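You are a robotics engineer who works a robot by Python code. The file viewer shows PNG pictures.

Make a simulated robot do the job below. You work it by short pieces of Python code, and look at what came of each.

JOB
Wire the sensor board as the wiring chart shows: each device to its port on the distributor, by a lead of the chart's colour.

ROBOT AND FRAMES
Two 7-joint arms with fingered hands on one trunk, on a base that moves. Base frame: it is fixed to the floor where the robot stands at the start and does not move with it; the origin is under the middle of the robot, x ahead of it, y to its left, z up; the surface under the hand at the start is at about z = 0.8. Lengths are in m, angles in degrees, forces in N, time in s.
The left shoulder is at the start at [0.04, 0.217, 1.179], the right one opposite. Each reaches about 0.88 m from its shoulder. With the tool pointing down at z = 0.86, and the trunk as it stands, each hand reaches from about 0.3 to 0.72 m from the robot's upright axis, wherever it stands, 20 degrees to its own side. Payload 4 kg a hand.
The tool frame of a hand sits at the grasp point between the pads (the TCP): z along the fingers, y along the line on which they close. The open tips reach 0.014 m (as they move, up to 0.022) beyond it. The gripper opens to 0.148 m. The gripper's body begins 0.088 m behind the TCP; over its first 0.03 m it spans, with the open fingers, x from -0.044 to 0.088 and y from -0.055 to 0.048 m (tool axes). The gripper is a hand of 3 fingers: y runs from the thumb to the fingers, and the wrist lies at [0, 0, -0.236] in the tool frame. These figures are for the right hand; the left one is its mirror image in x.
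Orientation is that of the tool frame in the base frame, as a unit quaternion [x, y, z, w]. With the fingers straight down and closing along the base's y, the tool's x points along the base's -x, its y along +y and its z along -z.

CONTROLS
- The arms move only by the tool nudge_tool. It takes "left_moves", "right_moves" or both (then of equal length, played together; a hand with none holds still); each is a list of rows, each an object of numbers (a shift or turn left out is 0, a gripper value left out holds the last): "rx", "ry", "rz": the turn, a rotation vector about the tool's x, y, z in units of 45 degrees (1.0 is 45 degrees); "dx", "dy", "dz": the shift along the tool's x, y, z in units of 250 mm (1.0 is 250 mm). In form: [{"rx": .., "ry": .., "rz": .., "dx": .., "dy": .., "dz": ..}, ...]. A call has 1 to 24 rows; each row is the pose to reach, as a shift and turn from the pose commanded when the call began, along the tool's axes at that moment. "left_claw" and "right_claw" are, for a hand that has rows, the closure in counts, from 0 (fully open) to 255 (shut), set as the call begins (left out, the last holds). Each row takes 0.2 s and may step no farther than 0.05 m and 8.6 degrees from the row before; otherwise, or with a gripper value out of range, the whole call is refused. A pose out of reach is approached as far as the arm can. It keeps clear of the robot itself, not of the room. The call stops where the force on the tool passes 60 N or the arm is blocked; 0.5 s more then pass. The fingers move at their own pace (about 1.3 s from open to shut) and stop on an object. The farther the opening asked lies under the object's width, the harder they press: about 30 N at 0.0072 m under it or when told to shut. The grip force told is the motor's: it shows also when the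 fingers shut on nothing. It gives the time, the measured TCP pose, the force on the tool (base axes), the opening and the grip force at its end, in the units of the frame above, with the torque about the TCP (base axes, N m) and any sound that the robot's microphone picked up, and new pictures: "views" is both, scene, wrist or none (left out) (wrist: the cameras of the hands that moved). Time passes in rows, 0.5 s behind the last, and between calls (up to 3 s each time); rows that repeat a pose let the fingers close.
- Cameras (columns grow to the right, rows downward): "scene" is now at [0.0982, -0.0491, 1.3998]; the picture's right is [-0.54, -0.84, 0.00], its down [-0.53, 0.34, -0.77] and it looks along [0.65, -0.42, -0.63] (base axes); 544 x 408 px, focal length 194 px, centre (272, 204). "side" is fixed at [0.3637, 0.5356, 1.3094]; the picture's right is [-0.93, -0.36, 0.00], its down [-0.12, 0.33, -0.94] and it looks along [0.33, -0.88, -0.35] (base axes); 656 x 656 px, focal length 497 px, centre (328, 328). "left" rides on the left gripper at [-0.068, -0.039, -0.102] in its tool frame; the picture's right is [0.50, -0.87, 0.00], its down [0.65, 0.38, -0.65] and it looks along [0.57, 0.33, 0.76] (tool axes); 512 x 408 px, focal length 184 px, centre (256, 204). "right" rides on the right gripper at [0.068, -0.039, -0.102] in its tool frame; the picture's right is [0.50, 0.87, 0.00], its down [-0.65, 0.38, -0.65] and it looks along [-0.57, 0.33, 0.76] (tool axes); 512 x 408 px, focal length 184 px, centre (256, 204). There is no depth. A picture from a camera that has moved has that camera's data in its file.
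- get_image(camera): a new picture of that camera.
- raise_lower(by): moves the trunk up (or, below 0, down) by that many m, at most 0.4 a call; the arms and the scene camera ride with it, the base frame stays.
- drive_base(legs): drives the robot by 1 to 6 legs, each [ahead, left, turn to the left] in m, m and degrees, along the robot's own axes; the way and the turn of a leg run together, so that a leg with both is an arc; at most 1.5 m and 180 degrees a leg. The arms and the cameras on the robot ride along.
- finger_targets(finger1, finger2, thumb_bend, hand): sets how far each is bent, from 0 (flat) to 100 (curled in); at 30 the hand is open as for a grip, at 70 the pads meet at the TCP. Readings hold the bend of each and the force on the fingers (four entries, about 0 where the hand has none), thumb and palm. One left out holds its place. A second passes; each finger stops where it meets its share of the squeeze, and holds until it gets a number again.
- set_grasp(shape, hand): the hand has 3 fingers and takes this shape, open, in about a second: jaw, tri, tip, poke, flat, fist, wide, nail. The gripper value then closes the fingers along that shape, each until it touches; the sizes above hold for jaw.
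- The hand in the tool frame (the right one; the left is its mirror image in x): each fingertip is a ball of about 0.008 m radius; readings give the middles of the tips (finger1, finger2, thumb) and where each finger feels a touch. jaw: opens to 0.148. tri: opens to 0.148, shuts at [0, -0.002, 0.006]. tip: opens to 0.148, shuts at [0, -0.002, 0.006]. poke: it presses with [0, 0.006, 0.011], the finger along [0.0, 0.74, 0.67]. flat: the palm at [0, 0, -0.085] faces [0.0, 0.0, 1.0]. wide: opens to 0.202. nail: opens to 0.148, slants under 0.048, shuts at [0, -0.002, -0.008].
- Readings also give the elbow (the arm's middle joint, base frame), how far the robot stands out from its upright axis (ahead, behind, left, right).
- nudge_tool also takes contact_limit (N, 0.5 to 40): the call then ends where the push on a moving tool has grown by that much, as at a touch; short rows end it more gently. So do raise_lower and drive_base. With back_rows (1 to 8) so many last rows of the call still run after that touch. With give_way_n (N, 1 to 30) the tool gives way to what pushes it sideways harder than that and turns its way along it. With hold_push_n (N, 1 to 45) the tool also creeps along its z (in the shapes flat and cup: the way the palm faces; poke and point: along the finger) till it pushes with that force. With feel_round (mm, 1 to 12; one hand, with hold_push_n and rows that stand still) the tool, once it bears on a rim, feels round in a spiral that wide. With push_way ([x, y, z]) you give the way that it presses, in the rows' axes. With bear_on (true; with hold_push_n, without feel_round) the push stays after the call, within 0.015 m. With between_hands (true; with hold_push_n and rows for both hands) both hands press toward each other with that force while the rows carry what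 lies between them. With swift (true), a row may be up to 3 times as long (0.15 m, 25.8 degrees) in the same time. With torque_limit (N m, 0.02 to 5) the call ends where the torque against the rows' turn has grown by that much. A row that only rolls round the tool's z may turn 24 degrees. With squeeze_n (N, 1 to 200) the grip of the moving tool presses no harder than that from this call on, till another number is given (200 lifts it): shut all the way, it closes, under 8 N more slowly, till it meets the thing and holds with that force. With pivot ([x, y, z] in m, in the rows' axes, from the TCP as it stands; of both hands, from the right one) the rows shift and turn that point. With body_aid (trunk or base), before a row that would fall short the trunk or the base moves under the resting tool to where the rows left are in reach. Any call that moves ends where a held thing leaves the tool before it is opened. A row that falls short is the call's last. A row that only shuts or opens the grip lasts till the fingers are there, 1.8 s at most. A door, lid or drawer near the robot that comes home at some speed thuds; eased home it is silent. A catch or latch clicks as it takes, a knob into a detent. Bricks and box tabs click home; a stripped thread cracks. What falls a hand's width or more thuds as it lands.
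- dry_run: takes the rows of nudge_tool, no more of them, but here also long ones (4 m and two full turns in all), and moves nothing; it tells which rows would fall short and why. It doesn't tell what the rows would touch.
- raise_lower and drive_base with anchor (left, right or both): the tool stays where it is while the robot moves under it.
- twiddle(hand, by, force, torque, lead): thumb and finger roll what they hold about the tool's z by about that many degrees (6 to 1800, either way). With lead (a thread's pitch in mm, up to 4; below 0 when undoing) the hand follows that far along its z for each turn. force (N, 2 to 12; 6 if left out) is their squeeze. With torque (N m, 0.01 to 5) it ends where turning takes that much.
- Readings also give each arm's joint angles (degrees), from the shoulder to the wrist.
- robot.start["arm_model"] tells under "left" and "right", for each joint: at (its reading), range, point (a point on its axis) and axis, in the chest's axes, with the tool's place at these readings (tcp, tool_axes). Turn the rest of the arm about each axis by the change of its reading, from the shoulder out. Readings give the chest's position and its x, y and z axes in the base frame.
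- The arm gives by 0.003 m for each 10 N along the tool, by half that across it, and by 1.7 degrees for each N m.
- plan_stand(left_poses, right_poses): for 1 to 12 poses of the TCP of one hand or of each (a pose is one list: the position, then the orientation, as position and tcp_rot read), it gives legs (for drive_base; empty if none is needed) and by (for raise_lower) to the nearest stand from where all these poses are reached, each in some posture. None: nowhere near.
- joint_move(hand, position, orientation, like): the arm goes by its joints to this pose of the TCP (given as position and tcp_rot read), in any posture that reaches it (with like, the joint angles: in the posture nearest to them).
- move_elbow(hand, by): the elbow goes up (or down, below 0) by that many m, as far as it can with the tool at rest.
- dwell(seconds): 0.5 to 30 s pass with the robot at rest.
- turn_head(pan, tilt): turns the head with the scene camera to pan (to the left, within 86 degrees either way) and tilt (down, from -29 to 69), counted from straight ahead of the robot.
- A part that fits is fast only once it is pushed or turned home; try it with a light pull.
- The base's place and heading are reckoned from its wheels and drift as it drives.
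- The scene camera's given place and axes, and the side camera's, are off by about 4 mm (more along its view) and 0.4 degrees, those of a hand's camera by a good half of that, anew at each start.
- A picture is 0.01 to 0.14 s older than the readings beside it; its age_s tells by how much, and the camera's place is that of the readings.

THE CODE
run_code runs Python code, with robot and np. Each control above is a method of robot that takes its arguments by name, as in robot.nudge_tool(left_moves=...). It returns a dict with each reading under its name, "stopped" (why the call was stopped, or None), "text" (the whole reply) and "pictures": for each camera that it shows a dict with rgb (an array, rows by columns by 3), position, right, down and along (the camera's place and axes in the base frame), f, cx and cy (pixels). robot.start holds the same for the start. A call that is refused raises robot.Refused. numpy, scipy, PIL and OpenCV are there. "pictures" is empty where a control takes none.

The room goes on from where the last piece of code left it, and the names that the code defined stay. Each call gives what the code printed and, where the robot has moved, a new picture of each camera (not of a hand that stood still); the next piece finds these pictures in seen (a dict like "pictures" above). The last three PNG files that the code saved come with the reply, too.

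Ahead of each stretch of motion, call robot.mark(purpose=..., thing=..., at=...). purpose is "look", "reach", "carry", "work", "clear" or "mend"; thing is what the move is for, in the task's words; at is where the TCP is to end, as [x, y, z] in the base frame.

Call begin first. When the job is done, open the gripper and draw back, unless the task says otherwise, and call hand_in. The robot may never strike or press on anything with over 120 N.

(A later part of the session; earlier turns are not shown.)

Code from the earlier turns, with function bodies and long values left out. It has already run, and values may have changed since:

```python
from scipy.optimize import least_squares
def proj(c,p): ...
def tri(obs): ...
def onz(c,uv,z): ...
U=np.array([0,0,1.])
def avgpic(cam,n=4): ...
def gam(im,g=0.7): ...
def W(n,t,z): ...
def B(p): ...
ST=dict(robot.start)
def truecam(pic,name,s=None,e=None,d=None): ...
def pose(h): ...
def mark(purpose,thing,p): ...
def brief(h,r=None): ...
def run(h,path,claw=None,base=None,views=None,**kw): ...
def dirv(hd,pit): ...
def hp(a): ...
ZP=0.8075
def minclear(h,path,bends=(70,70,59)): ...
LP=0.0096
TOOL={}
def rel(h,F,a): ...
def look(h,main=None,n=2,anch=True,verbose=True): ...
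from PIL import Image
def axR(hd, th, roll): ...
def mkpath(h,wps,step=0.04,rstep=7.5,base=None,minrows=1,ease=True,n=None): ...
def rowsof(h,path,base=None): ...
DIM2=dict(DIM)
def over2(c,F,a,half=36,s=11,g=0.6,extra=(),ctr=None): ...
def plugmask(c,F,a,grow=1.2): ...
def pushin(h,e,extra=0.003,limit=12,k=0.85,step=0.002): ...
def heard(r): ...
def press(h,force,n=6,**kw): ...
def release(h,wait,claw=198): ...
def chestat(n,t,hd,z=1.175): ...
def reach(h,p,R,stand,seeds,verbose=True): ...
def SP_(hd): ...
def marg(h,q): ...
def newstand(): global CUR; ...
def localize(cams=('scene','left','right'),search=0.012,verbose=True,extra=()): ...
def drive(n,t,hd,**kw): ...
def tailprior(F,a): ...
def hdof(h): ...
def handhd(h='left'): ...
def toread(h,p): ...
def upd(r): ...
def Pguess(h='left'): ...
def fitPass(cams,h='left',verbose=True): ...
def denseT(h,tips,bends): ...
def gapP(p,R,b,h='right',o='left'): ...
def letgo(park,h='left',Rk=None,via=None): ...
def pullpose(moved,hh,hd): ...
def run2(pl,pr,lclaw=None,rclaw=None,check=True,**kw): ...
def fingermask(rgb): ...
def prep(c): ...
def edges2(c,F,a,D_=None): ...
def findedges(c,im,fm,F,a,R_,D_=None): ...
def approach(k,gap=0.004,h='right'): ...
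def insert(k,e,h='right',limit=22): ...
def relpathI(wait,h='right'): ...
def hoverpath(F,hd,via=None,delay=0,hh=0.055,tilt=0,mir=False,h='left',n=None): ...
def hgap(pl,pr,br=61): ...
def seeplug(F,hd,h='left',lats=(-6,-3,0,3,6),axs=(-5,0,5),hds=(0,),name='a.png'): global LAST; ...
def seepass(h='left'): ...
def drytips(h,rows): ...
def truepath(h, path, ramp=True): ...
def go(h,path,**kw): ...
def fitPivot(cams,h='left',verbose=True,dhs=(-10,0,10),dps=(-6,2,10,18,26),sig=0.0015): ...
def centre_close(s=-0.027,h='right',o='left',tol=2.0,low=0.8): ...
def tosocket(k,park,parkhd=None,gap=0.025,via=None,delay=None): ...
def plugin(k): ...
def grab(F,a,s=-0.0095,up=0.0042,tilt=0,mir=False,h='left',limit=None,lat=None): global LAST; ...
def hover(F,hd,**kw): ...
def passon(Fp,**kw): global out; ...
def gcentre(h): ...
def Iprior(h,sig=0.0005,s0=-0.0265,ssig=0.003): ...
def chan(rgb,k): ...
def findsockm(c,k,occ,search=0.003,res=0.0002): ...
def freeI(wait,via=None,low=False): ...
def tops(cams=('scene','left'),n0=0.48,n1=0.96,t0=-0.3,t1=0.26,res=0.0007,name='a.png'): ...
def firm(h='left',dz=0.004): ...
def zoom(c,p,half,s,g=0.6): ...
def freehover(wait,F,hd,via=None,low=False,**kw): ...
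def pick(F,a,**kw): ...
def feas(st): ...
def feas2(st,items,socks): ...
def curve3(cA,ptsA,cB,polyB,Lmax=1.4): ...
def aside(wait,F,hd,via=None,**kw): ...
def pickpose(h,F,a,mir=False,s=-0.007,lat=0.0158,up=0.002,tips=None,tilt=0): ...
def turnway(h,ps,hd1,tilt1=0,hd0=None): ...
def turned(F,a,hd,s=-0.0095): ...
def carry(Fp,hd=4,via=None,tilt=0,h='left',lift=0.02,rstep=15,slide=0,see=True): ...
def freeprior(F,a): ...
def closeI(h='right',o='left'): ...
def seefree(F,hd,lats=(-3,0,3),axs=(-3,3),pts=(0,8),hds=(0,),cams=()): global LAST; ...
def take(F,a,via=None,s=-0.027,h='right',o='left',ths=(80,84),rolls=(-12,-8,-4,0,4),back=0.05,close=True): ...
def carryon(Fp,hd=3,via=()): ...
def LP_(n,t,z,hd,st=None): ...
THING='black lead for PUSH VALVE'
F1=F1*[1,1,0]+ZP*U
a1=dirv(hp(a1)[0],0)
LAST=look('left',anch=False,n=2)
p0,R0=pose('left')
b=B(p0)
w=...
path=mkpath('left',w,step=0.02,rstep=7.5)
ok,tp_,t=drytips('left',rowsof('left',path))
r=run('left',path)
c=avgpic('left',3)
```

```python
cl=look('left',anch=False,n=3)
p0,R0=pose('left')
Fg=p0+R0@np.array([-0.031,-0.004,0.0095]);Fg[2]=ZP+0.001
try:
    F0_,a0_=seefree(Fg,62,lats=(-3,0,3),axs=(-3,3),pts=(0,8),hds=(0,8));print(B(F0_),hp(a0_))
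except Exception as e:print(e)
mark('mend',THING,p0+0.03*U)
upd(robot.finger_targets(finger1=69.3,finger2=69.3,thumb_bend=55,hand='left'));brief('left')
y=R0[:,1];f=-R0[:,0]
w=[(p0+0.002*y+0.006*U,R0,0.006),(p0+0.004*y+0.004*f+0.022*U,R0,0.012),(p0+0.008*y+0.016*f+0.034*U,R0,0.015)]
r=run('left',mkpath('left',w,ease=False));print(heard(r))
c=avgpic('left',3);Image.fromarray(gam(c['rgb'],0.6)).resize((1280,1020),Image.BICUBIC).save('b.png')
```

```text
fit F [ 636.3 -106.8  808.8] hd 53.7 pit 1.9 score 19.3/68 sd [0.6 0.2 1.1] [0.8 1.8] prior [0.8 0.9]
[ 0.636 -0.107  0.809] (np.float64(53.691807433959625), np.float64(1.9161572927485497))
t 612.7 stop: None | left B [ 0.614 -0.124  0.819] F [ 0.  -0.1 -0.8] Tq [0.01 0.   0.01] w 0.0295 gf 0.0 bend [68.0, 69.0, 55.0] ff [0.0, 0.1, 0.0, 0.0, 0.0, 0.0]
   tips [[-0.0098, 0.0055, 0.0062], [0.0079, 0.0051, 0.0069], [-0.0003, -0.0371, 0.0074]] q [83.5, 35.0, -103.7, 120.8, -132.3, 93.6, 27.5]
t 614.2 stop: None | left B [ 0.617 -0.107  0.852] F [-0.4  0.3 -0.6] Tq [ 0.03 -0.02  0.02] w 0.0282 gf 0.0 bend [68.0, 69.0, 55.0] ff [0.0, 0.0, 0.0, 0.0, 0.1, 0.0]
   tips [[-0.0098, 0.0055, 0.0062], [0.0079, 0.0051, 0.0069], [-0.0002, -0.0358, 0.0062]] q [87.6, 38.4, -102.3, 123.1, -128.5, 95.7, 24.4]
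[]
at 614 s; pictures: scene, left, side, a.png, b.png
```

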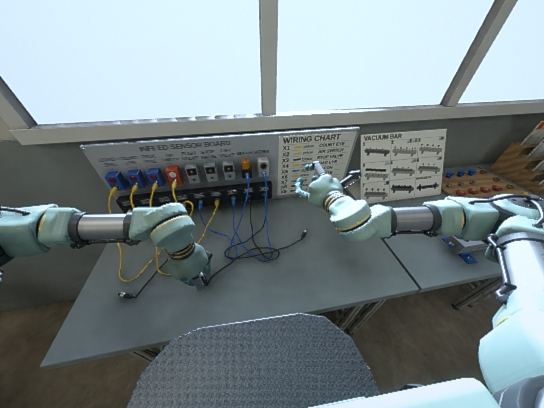

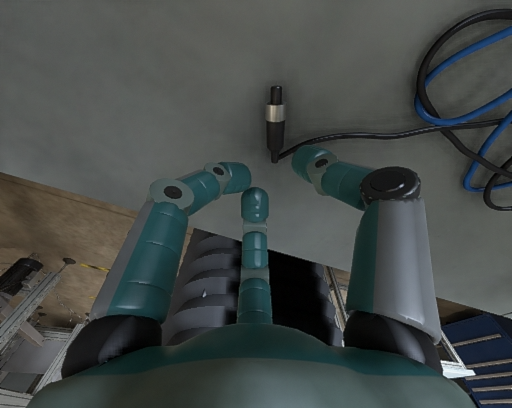

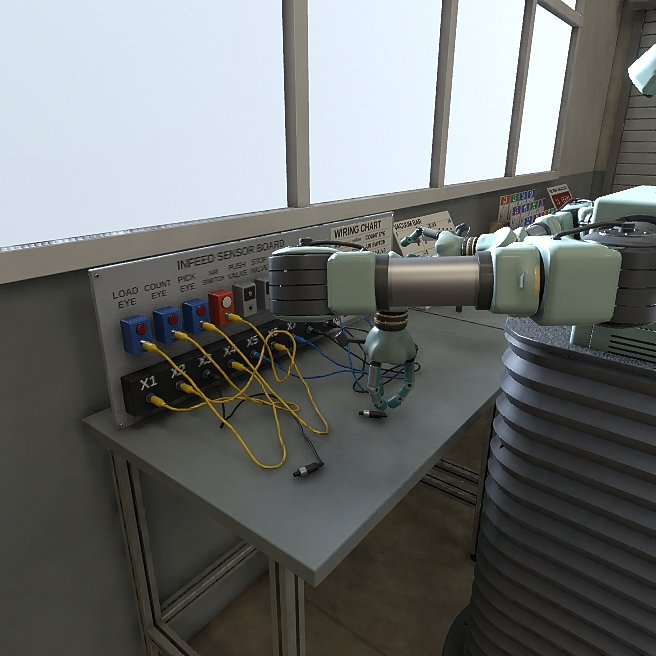

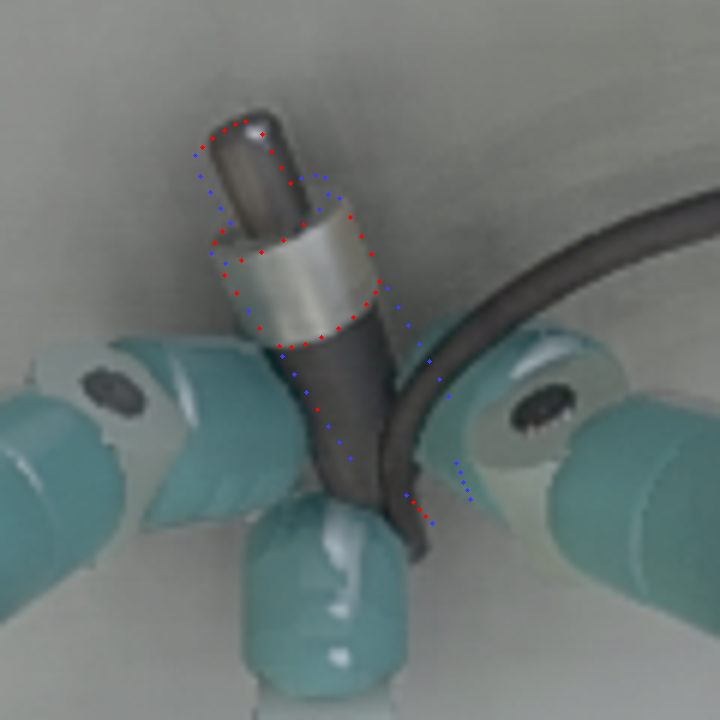

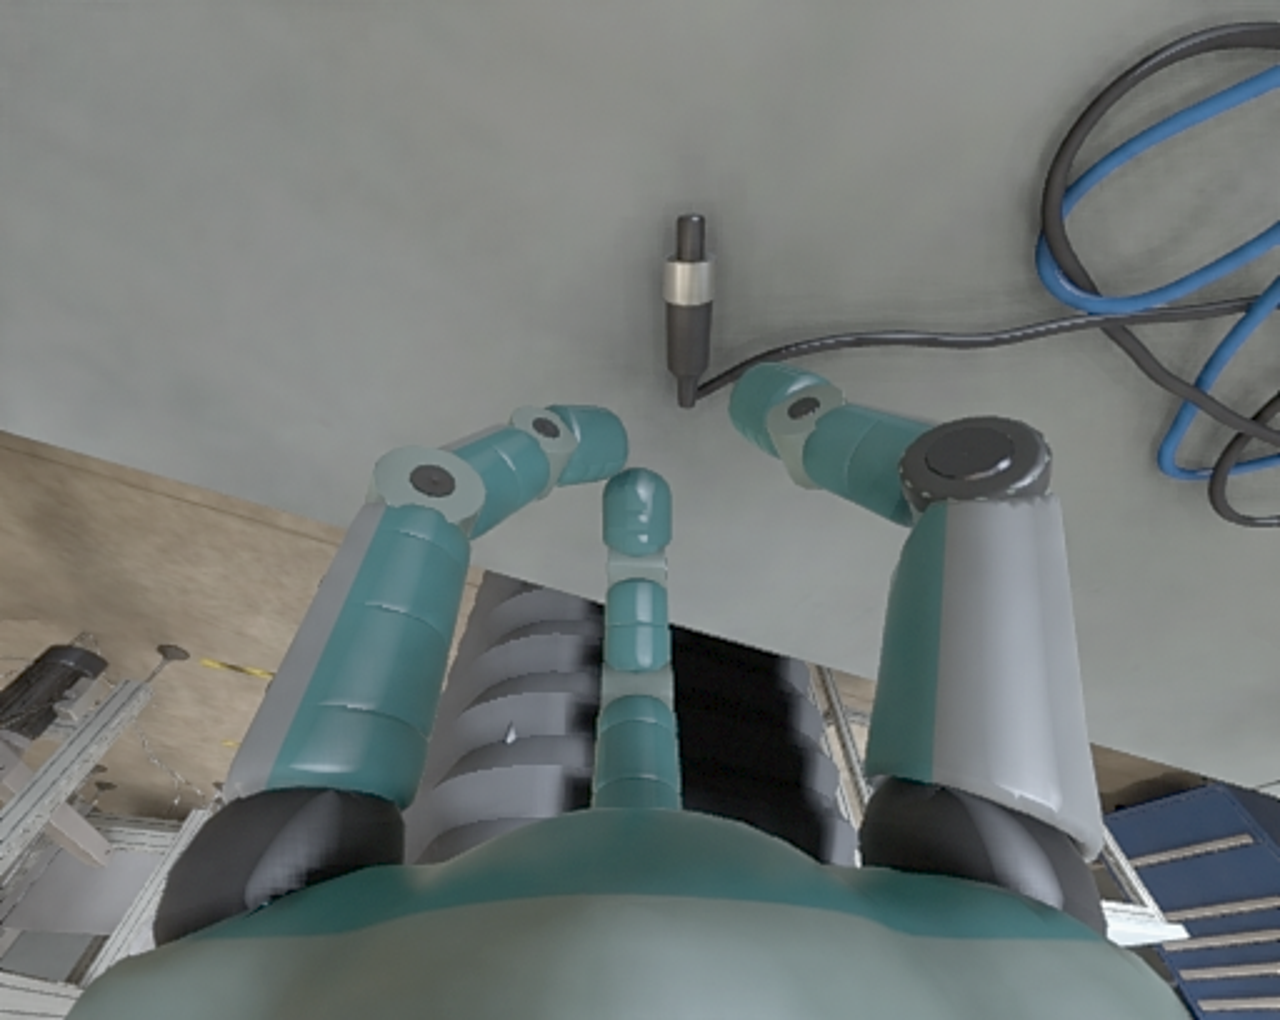

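```python
cl=look('left',anch=False,n=2)
Fn=onz(cl,(689/2.5,262/2.5),ZP+0.004);Ft=onz(cl,(687/2.5,402/2.5),ZP-0.002);hd=hp((Fn-Ft)*[1,1,0])[0];Fn[2]=ZP;print(B(Fn),B(Ft),hd)
F1,a1=seeplug(Fn,hd,hds=(-4,0,4));print(B(F1),hp(a1))
for uv in [(700,395),(760,360),(820,343),(900,337),(1000,335),(1100,320),(1250,303)]:
    q=onz(cl,(uv[0]/2.5,uv[1]/2.5),0.803);d=q-F1;print(B(q),'s %.1f lat %.1f'%(d@a1*1e3,d@np.cross(U,a1)*1e3))
```

```text
[ 0.661 -0.102  0.807] [ 0.621 -0.124  0.805] 28.426757111309673
fit F [ 661.8 -102.2  807.2] hd 27.5 pit 0.4 score 47.2/68 sd [0.2 0.1 0.7] [0.3 0.9] prior [-0.4  0.3]
[ 0.662 -0.102  0.807] (np.float64(27.501620670429247), np.float64(0.3612094574817043))
[ 0.624 -0.127  0.803] s -45.3 lat -4.8
[ 0.644 -0.139  0.803] s -33.3 lat -24.5
[ 0.657 -0.154  0.803] s -28.4 lat -43.5
[ 0.669 -0.176  0.803] s -27.5 lat -69.0
[ 0.683 -0.205  0.803] s -28.3 lat -101.0
[ 0.7   -0.229  0.803] s -24.8 lat -130.2
[ 0.723 -0.266  0.803] s -21.6 lat -173.0
at 614 s; pictures: a.png
```

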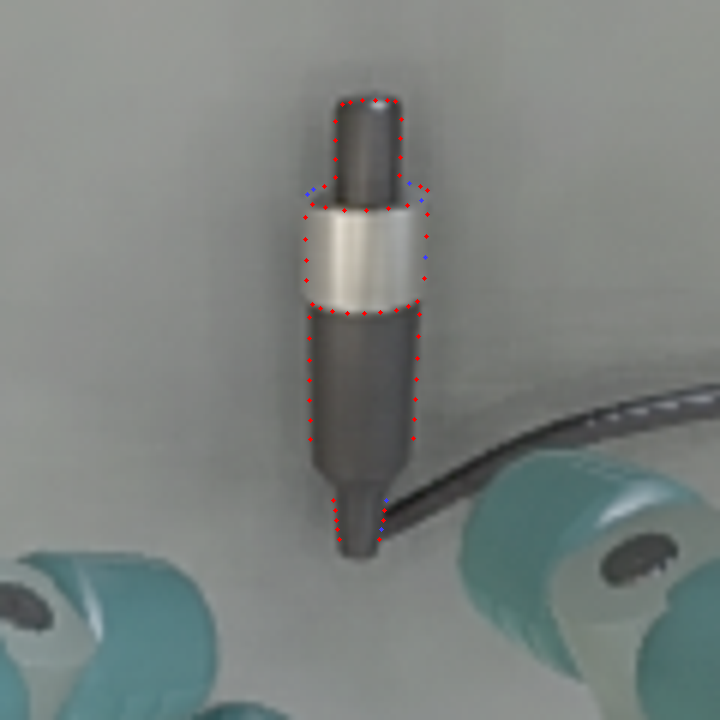

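```python
ok=pick(F1,a1,up=0.0042)
```

```text
cmd corr [ 1.   0.3 -1.2]
t 616.0 stop: None | left B [ 0.648 -0.096  0.817] F [-1.1  0.2  0. ] Tq [-0.01  0.04  0.01] w 0.0282 gf 0.0 bend [68.0, 69.0, 55.0] ff [0.0, 0.1, 0.0, 0.0, 0.1, 0.0]
   tips [[-0.0098, 0.0055, 0.0062], [0.0079, 0.0051, 0.0069], [-0.0002, -0.0358, 0.0062]] q [87.3, 38.1, -107.8, 114.6, -126.0, 86.9, -6.7]
t 617.4 stop: None | left B [ 0.648 -0.096  0.817] F [ 0.4 -0.5  0.4] Tq [-0.01  0.03  0.01] w 0.0143 gf 2.6 bend [69.0, 69.0, 65.0] ff [1.1, 0.8, 0.0, 0.0, 2.6, 0.0]
   tips [[-0.009, 0.0062, 0.0069], [0.0077, 0.0054, 0.0049], [0.0004, -0.0219, 0.0085]] q [87.2, 38.1, -107.8, 114.6, -126.0, 86.9, -6.6]
[[-0.0089, -0.0007, 0.0092], [0.0069, -0.0007, 0.009], [0.0001, -0.0148, 0.0101]]
t 618.2 stop: None | left B [ 0.647 -0.095  0.82 ] F [ 0.5 -0.3 -0.2] Tq [-0.01 -0.    0.02] w 0.0119 gf 8.7 bend [68.0, 68.0, 66.0] ff [5.0, 3.1, 0.0, 0.1, 8.2, 0.0]
   tips [[-0.0077, 0.0068, 0.0068], [0.0094, 0.006, 0.0056], [-0.0002, -0.0197, 0.0075]] q [87.5, 38.1, -107.8, 114.9, -125.9, 87.2, -6.5]
[[-0.0083, 0.0004, 0.0087], [0.0092, -0.0001, 0.0095], [-0.0006, -0.014, 0.0097]]
pick True
at 618 s; pictures: scene, left, side, b.png
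```

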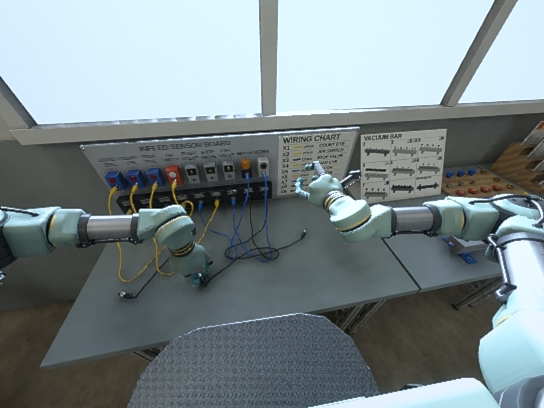

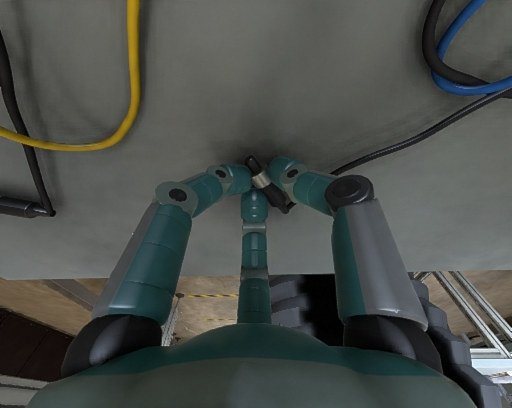

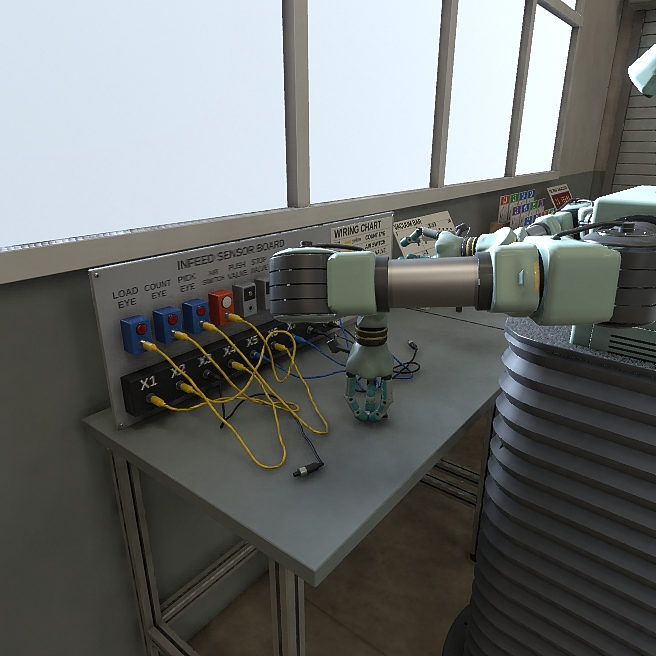

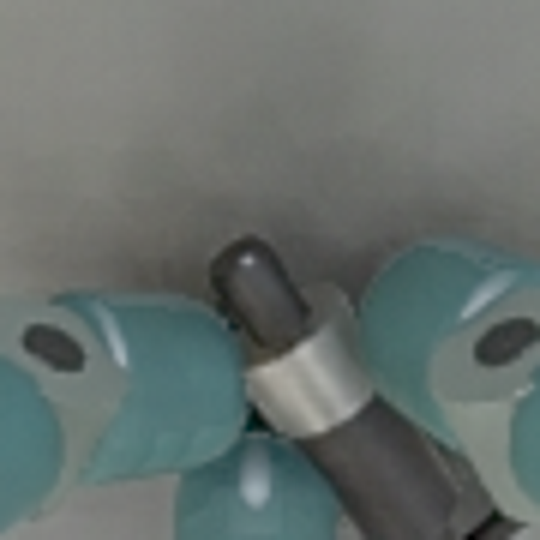

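```python
out=carry(W(0.80,-0.145,0.99),hd=4,lift=0.02,via=[W(0.675,-0.115,0.885),W(0.745,-0.135,0.965)])
tops(('scene','side'),0.48,0.98,-0.56,0.2,0.0008,'a.png')
```

```text
rows 10 hand gap 210 {'dist': 168.1, 'dev': 101.0, 'plate': 108.4, 'table': 16.7}
cmd corr [-1.1 -0.7 -0.1]
t 620.9 stop: None | left B [ 0.792 -0.14   1.   ] F [ 0.6  0.1 -1.4] Tq [-0.03 -0.01 -0.04] w 0.0117 gf 7.4 bend [68.0, 68.0, 66.0] ff [4.8, 2.8, 0.0, 0.1, 7.8, 0.0]
   tips [[-0.0082, 0.0054, 0.0062], [0.0102, 0.0065, 0.0066], [-0.0002, -0.0197, 0.0075]] q [106.8, 22.5, -106.3, 77.4, -104.2, 100.9, -62.7]
[[-0.0076, 0.0018, 0.0086], [0.0099, 0.0007, 0.0089], [0.0001, -0.0136, 0.0088]] []
fit F [ 801.9 -146.3  991. ] hd 5.9 pit 3.2 score 27.7/68 sd [0.5 0.4 1. ] [0.5 1.3] prior [-0.2 -0.6  0.8 -0.8]
[[-0.7, 11.9, 2.9], [-19.1, 13.6, 3.5], [-9.6, -12.9, 2.2]]
at 624 s; pictures: scene, left, side, c.png, a.png
```

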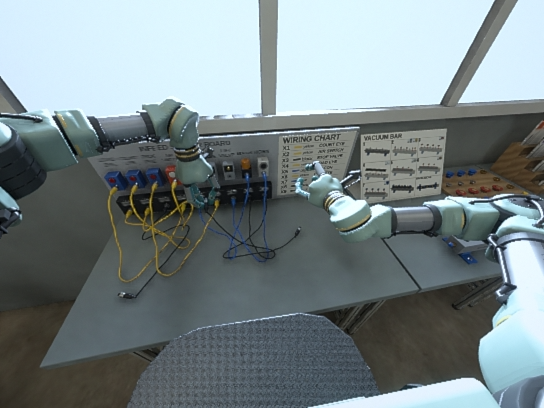

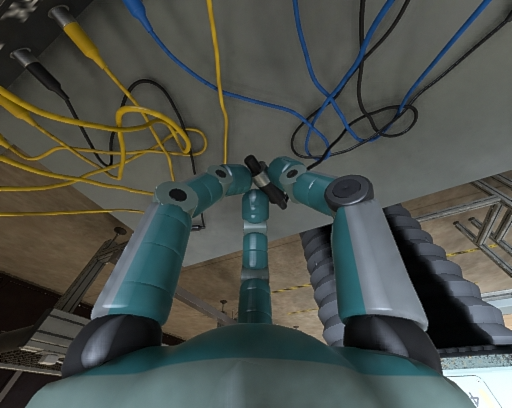

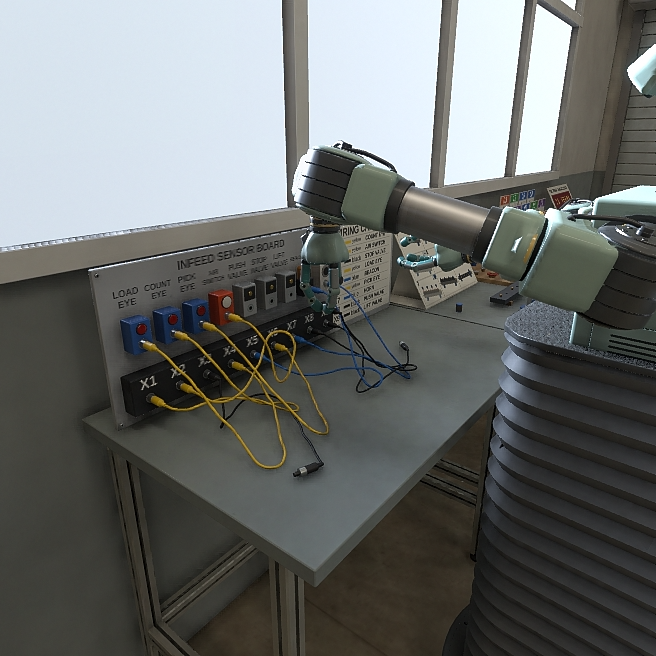

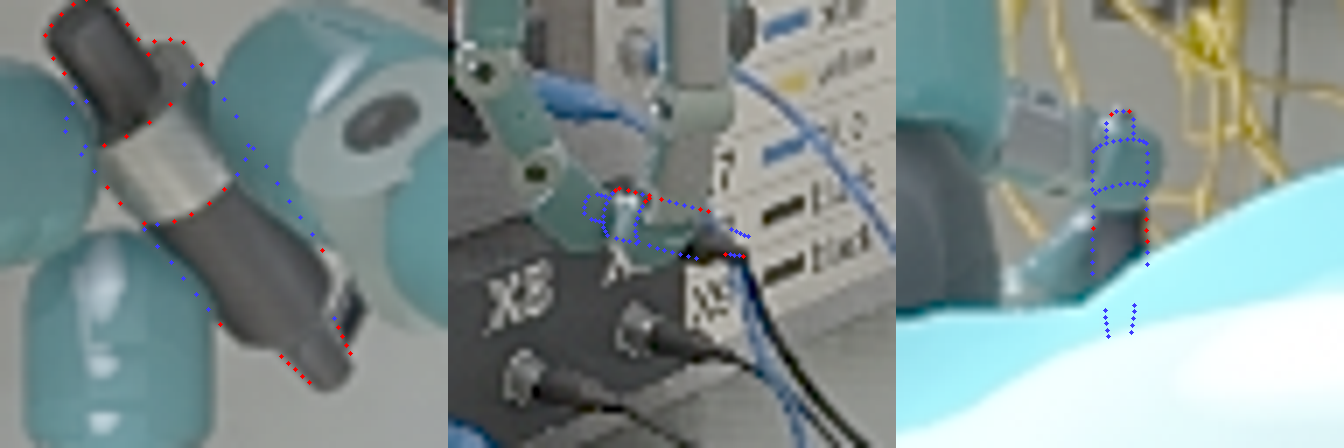

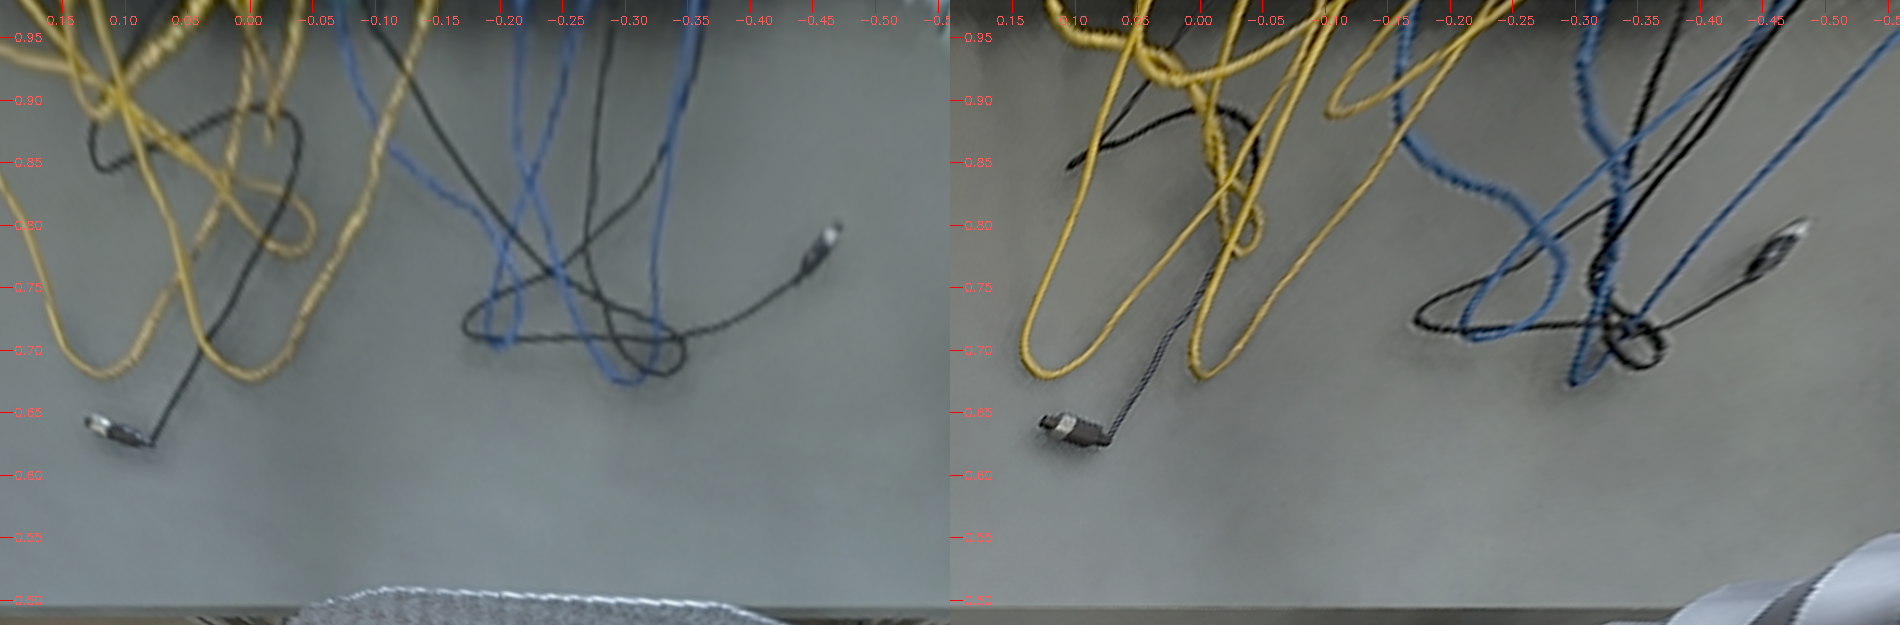

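```python
t=-0.146
ok=take(*out,via=[(W(0.785,-0.40,1.05),axR(4,80,0)),(W(0.745,t-0.13,1.03),axR(4,80,2)),(W(0.72,t-0.05,1.012),axR(4,80,4))],rolls=(4,8));print(ok)
```

```text
th,roll (80, 8) rows 12 gap 1.8 (np.float64(-1.0), 41, 64)
cmd corr [0.8 0.6 1.7]
t 627.2 stop: None | right B [ 0.768 -0.15   0.989] F [-0.5 -0.8  0.4] Tq [-0.02  0.02  0.03] w 0.0331 gf 0.1 bend [61.0, 61.0, 61.0] ff [0.0, 0.1, 0.0, 0.1, 0.1, 0.0]
   tips [[0.0224, 0.0133, 0.0056], [-0.0217, 0.0117, 0.0063], [-0.0005, -0.0253, 0.0063]] q [73.5, 0.0, -102.3, 108.1, 32.3, -127.1, -45.5]
fit F [ 800.8 -143.8  989.7] hd 7.0 pit 10.3 score 18.5/72 sd [1.5 0.5 0.7] [1.1 1.1] prior [-0.1  0.7  1.5 -0.6]
[[-29.8, -27.8, -5.5], [-29.6, 16.1, -10.2], [-19.0, 0.2, 27.9]] mean [-26.1  -3.8   4.9]
too near
False
at 627 s; pictures: scene, right, side, a.png
```

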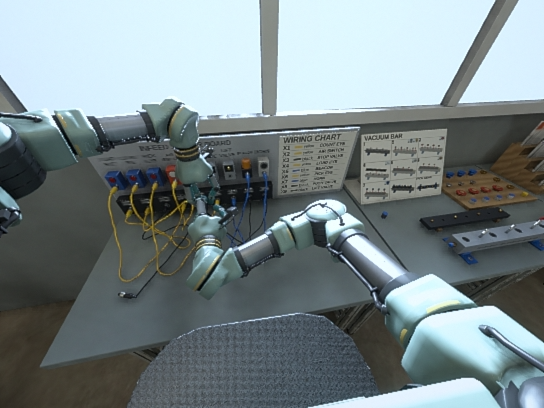

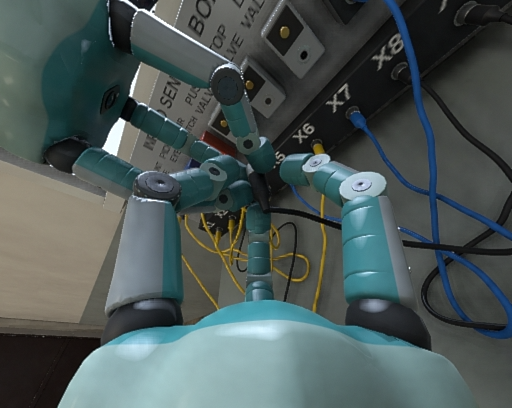

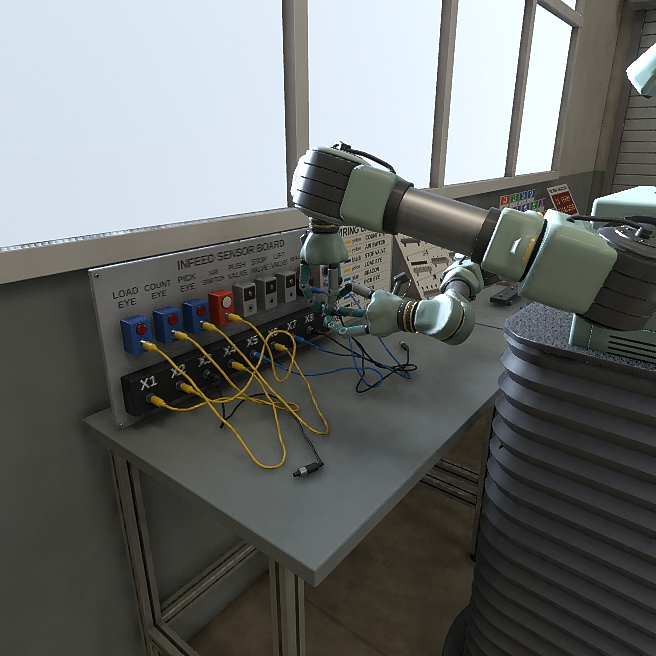

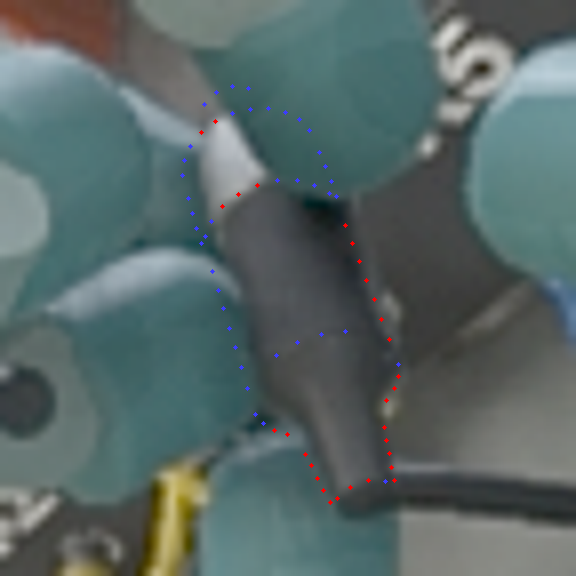

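```python
cl=look('left',anch=False,n=4);cr=look('right',anch=False,n=4);cs=truecam(avgpic('side',3),'side')
Fa,aa=fitPass([cl]);print('L',rel('right',Fa,aa).tolist(),rel('right',Fa,aa).mean(0).round(1))
Fb,ab=fitPass([cl,cr]);print('LR',rel('right',Fb,ab).tolist(),rel('right',Fb,ab).mean(0).round(1))
Image.fromarray(np.vstack([np.hstack([over2(c,F,a,36,7,0.5) for c in(cl,cr,cs)]) for F,a in((Fa,aa),(Fb,ab))])).save('a.png')
print(gapP(*pose('right'),61),gapP(*pose('right'),67.5));brief('left')
```

```text
fit F [ 802.6 -143.6  988.7] hd 7.4 pit -8.5 score 12.9/68 sd [0.6 0.5 1.2] [1.  2.9] prior [ 0.   0.1  0.1 -0.6]
L [[-28.5, -27.2, -14.5], [-26.4, 16.7, -18.8], [-28.9, 0.8, 20.6]] [-27.9  -3.2  -4.2]
fit F [ 797.2 -145.1  991.1] hd 7.7 pit 11.9 score 20.5/146 sd [0.3 0.3 0.4] [0.7 1.3] prior [ 0.1  0.6 -0.   1.2]
LR [[-26.9, -26.2, -7.1], [-26.3, 17.6, -12.0], [-14.9, 1.7, 25.9]] [-22.7  -2.3   2.3]
(np.float64(5.2), 39, 64) (np.float64(1.7), 42, 42)
t 627.2 stop: None | left B [ 0.792 -0.137  1.   ] F [-0.3  0.7  0.3] Tq [0.01 0.   0.  ] w 0.011 gf 6.7 bend [68.0, 68.0, 66.0] ff [4.2, 2.6, 0.0, 0.0, 6.8, 0.1]
   tips [[-0.0082, 0.0054, 0.0062], [0.0102, 0.0065, 0.0066], [0.0004, -0.0176, 0.0082]] q [106.9, 22.5, -106.2, 77.6, -104.2, 100.9, -62.5]
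at 628 s; pictures: a.png
```

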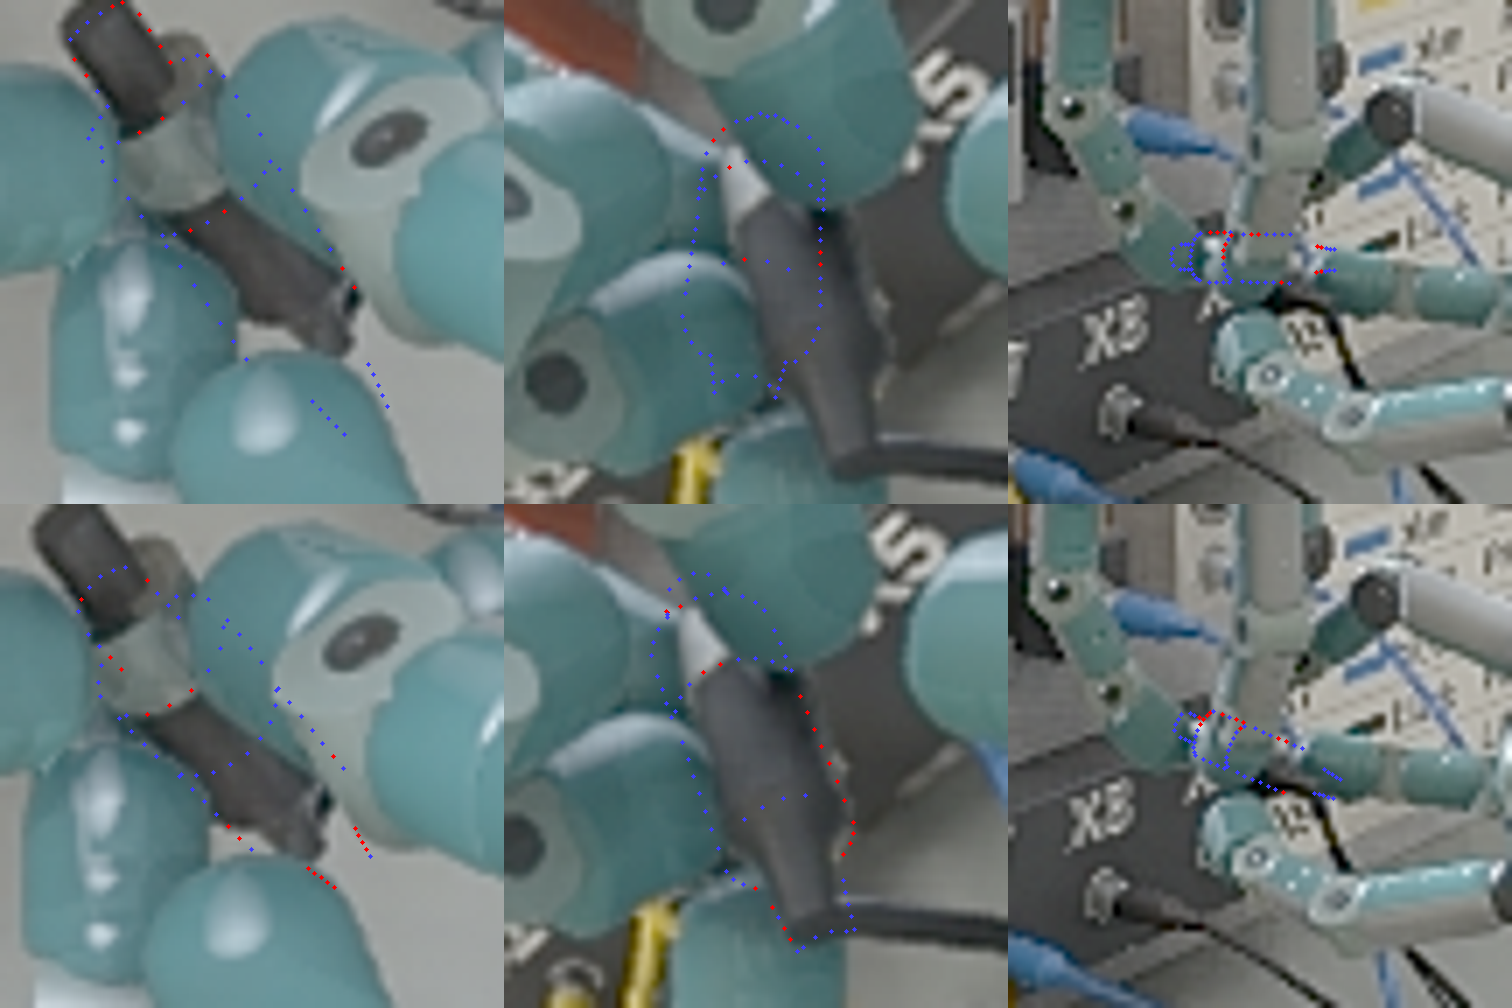

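```python
F4,a4,sc_=fitPivot([cl,cr],'left',dhs=(-5,5),dps=(12,18,24,30),sig=0.003);print(rel('right',F4,a4).tolist(),rel('right',F4,a4).mean(0).round(1),rel('left',F4,a4).tolist())
Image.fromarray(np.hstack([over2(c,F4,a4,36,7,0.5) for c in(cl,cr,cs)])).save('a.png')
```

```text
fit F [ 798.6 -144.8  992.7] hd 2.2 pit 21.0 score 20.0/130 sd [0.3 0.3 0.3] [0.8 1.1] prior [-0.   0.5  0.4  0.3]
[[-27.2, -28.7, -4.7], [-31.2, 15.2, -8.1], [-12.6, -0.4, 26.9]] [-23.7  -4.6   4.7] [[1.9, 13.6, 0.2], [-15.5, 14.2, 6.4], [-6.1, -9.6, 1.2]]
at 628 s; pictures: a.png
```

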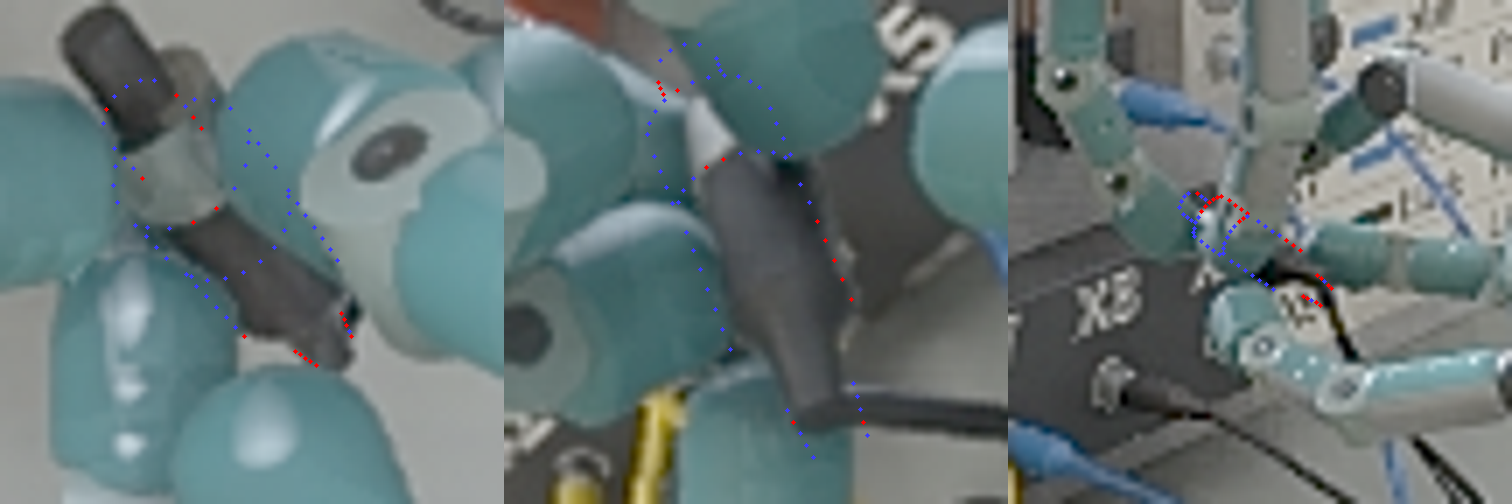

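```python
def off(c,F,a,half=36):
    u=proj(c,F-0.02*a);return np.array([int(u[0]-half),int(u[1]-half)])
oL,oR,oS=[off(c,F4,a4) for c in(cl,cr,cs)]
print(LP)
tl=oL+np.array([336,352])/7-0.5;tr=oR+np.array([308,415])/7-0.5
print(tri([(cl,tl),(cr,tr)]))
Image.fromarray(np.hstack([zoom(c,F4-0.02*a4,36,9,0.45) for c in(cl,cr,cs)])).save('a.png')
```

```text
0.0096
(array([ 0.679, -0.37 ,  0.981]), array([-0.404,  0.567,  0.499, -0.292]))
at 628 s; pictures: a.png
```

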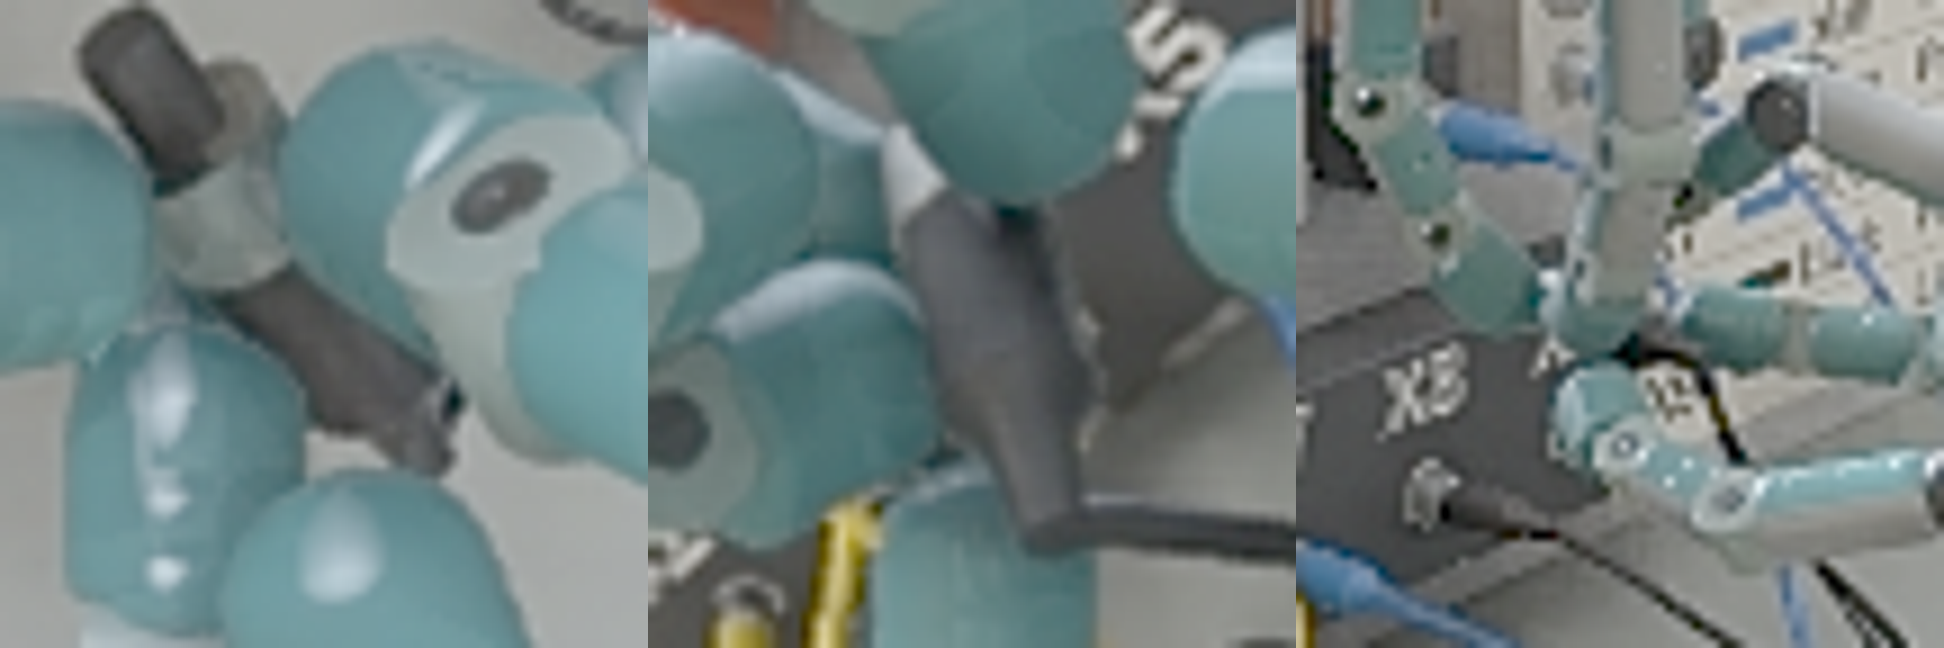

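```python
print(DIM2)
Ttail,_=tri([(cl,tl),(cr,tr)]);print('tail',B(Ttail)*1e3)
pl=oL+np.array([118,38])/9-0.5
LT=DIM2.get('lt',48)*1e-3
TOOL['left']=pose('left');F0,a0=Pguess('left');c0=F0-0.0085*a0
def fn(x):
    F=W(*x[:3]);a=dirv(x[3],x[4]);d=c0-F
    return np.r_[(proj(cl,F+LP*a)-pl)/0.7,(proj(cl,F-LT*a)-tl)/0.7,(proj(cr,F-LT*a)-tr)/0.7,(d-(d@a)*a)/0.002]
r_=least_squares(fn,[0.802,-0.144,0.991,5,10],x_scale=[1e-3]*3+[1,1]);print(r_.x,r_.fun.round(1))
F5=W(*r_.x[:3]);a5=dirv(*r_.x[3:]);print(rel('right',F5,a5).tolist(),rel('right',F5,a5).mean(0).round(1),rel('left',F5,a5).tolist())
Image.fromarray(np.hstack([over2(c,F5,a5,36,7,0.5) for c in(cl,cr,cs)])).save('a.png')
```

```text
{'rp': np.float64(3.7471545195789884), 'lp': np.float64(9.568030451572431), 'rn': np.float64(7.290936176469671), 'ln': np.float64(11.322242281926659), 'rb': np.float64(6.990936176469671), 'lb': np.float64(32.14488138316571), 'lt': np.float64(36.0), 'r1': np.float64(4.0723922018488725), 'r2': np.float64(2.8375921320851534), 'lr': np.float64(46.0)}
tail [ 759.367 -146.884  980.674]
[ 0.797 -0.141  0.977  8.651 -5.512] [ 2.3  3.2 -2.8 -1.3 -0.1 -2.8  0.5 -1.   6.6]
[[-25.6, -30.0, -1.0], [-22.9, 13.8, -5.4], [-23.6, -2.2, 34.2]] [-24.   -6.1   9.3] [[2.7, 9.2, 16.8], [-15.4, 11.7, 14.6], [-7.5, -13.1, 13.9]]
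at 628 s; pictures: a.png
```

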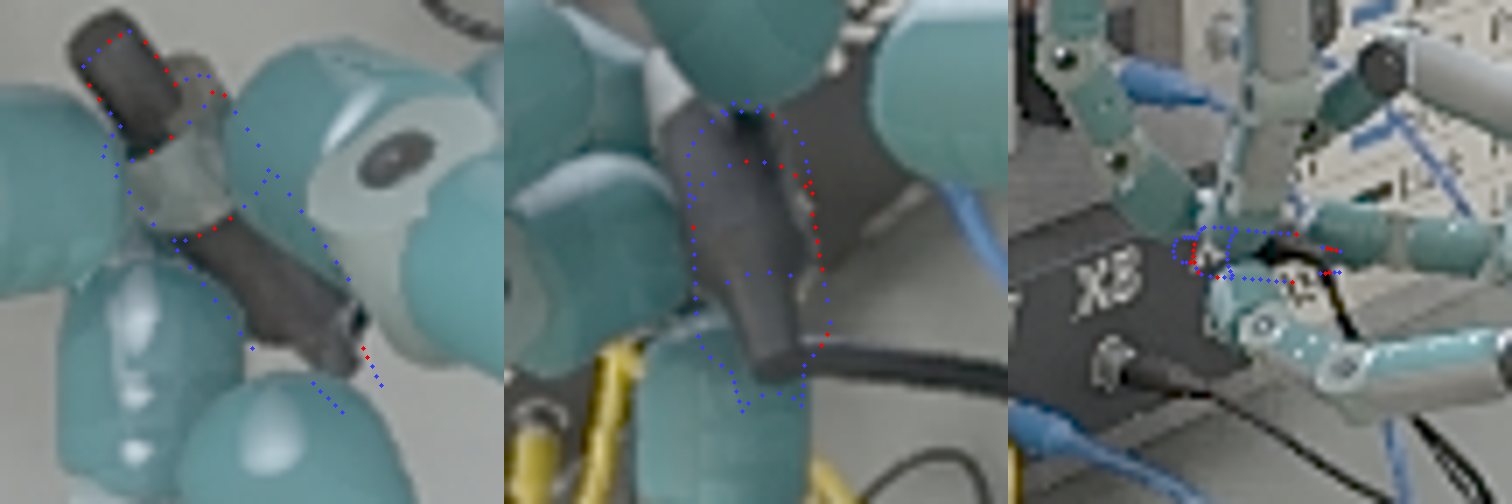

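```python
LT=0.046
r_=least_squares(fn,[0.802,-0.144,0.991,5,10],x_scale=[1e-3]*3+[1,1]);print(r_.x,r_.fun.round(1))
F5=W(*r_.x[:3]);a5=dirv(*r_.x[3:]);print(rel('right',F5,a5).tolist(),rel('right',F5,a5).mean(0).round(1),rel('left',F5,a5).tolist())
Image.fromarray(np.hstack([over2(c,F5,a5,36,7,0.5) for c in(cl,cr,cs)])).save('a.png')
print(B(pose('right')[0])*1e3,hp(pose('right')[1][:,2]))
```

```text
[ 0.805 -0.144  0.989  4.056 10.25 ] [ 0.2  0.5 -0.7  0.7  0.4 -0.8 -0.3  0.5  2.2]
[[-32.2, -28.7, -4.8], [-34.2, 15.2, -9.1], [-22.8, -0.5, 28.9]] [-29.7  -4.7   5. ] [[-3.2, 12.8, 5.3], [-21.4, 13.9, 8.1], [-12.0, -10.2, 4.9]]
[ 767.99  -150.318  988.9  ] (np.float64(5.891026238742017), np.float64(-5.524891784127552))
at 628 s; pictures: a.png
```

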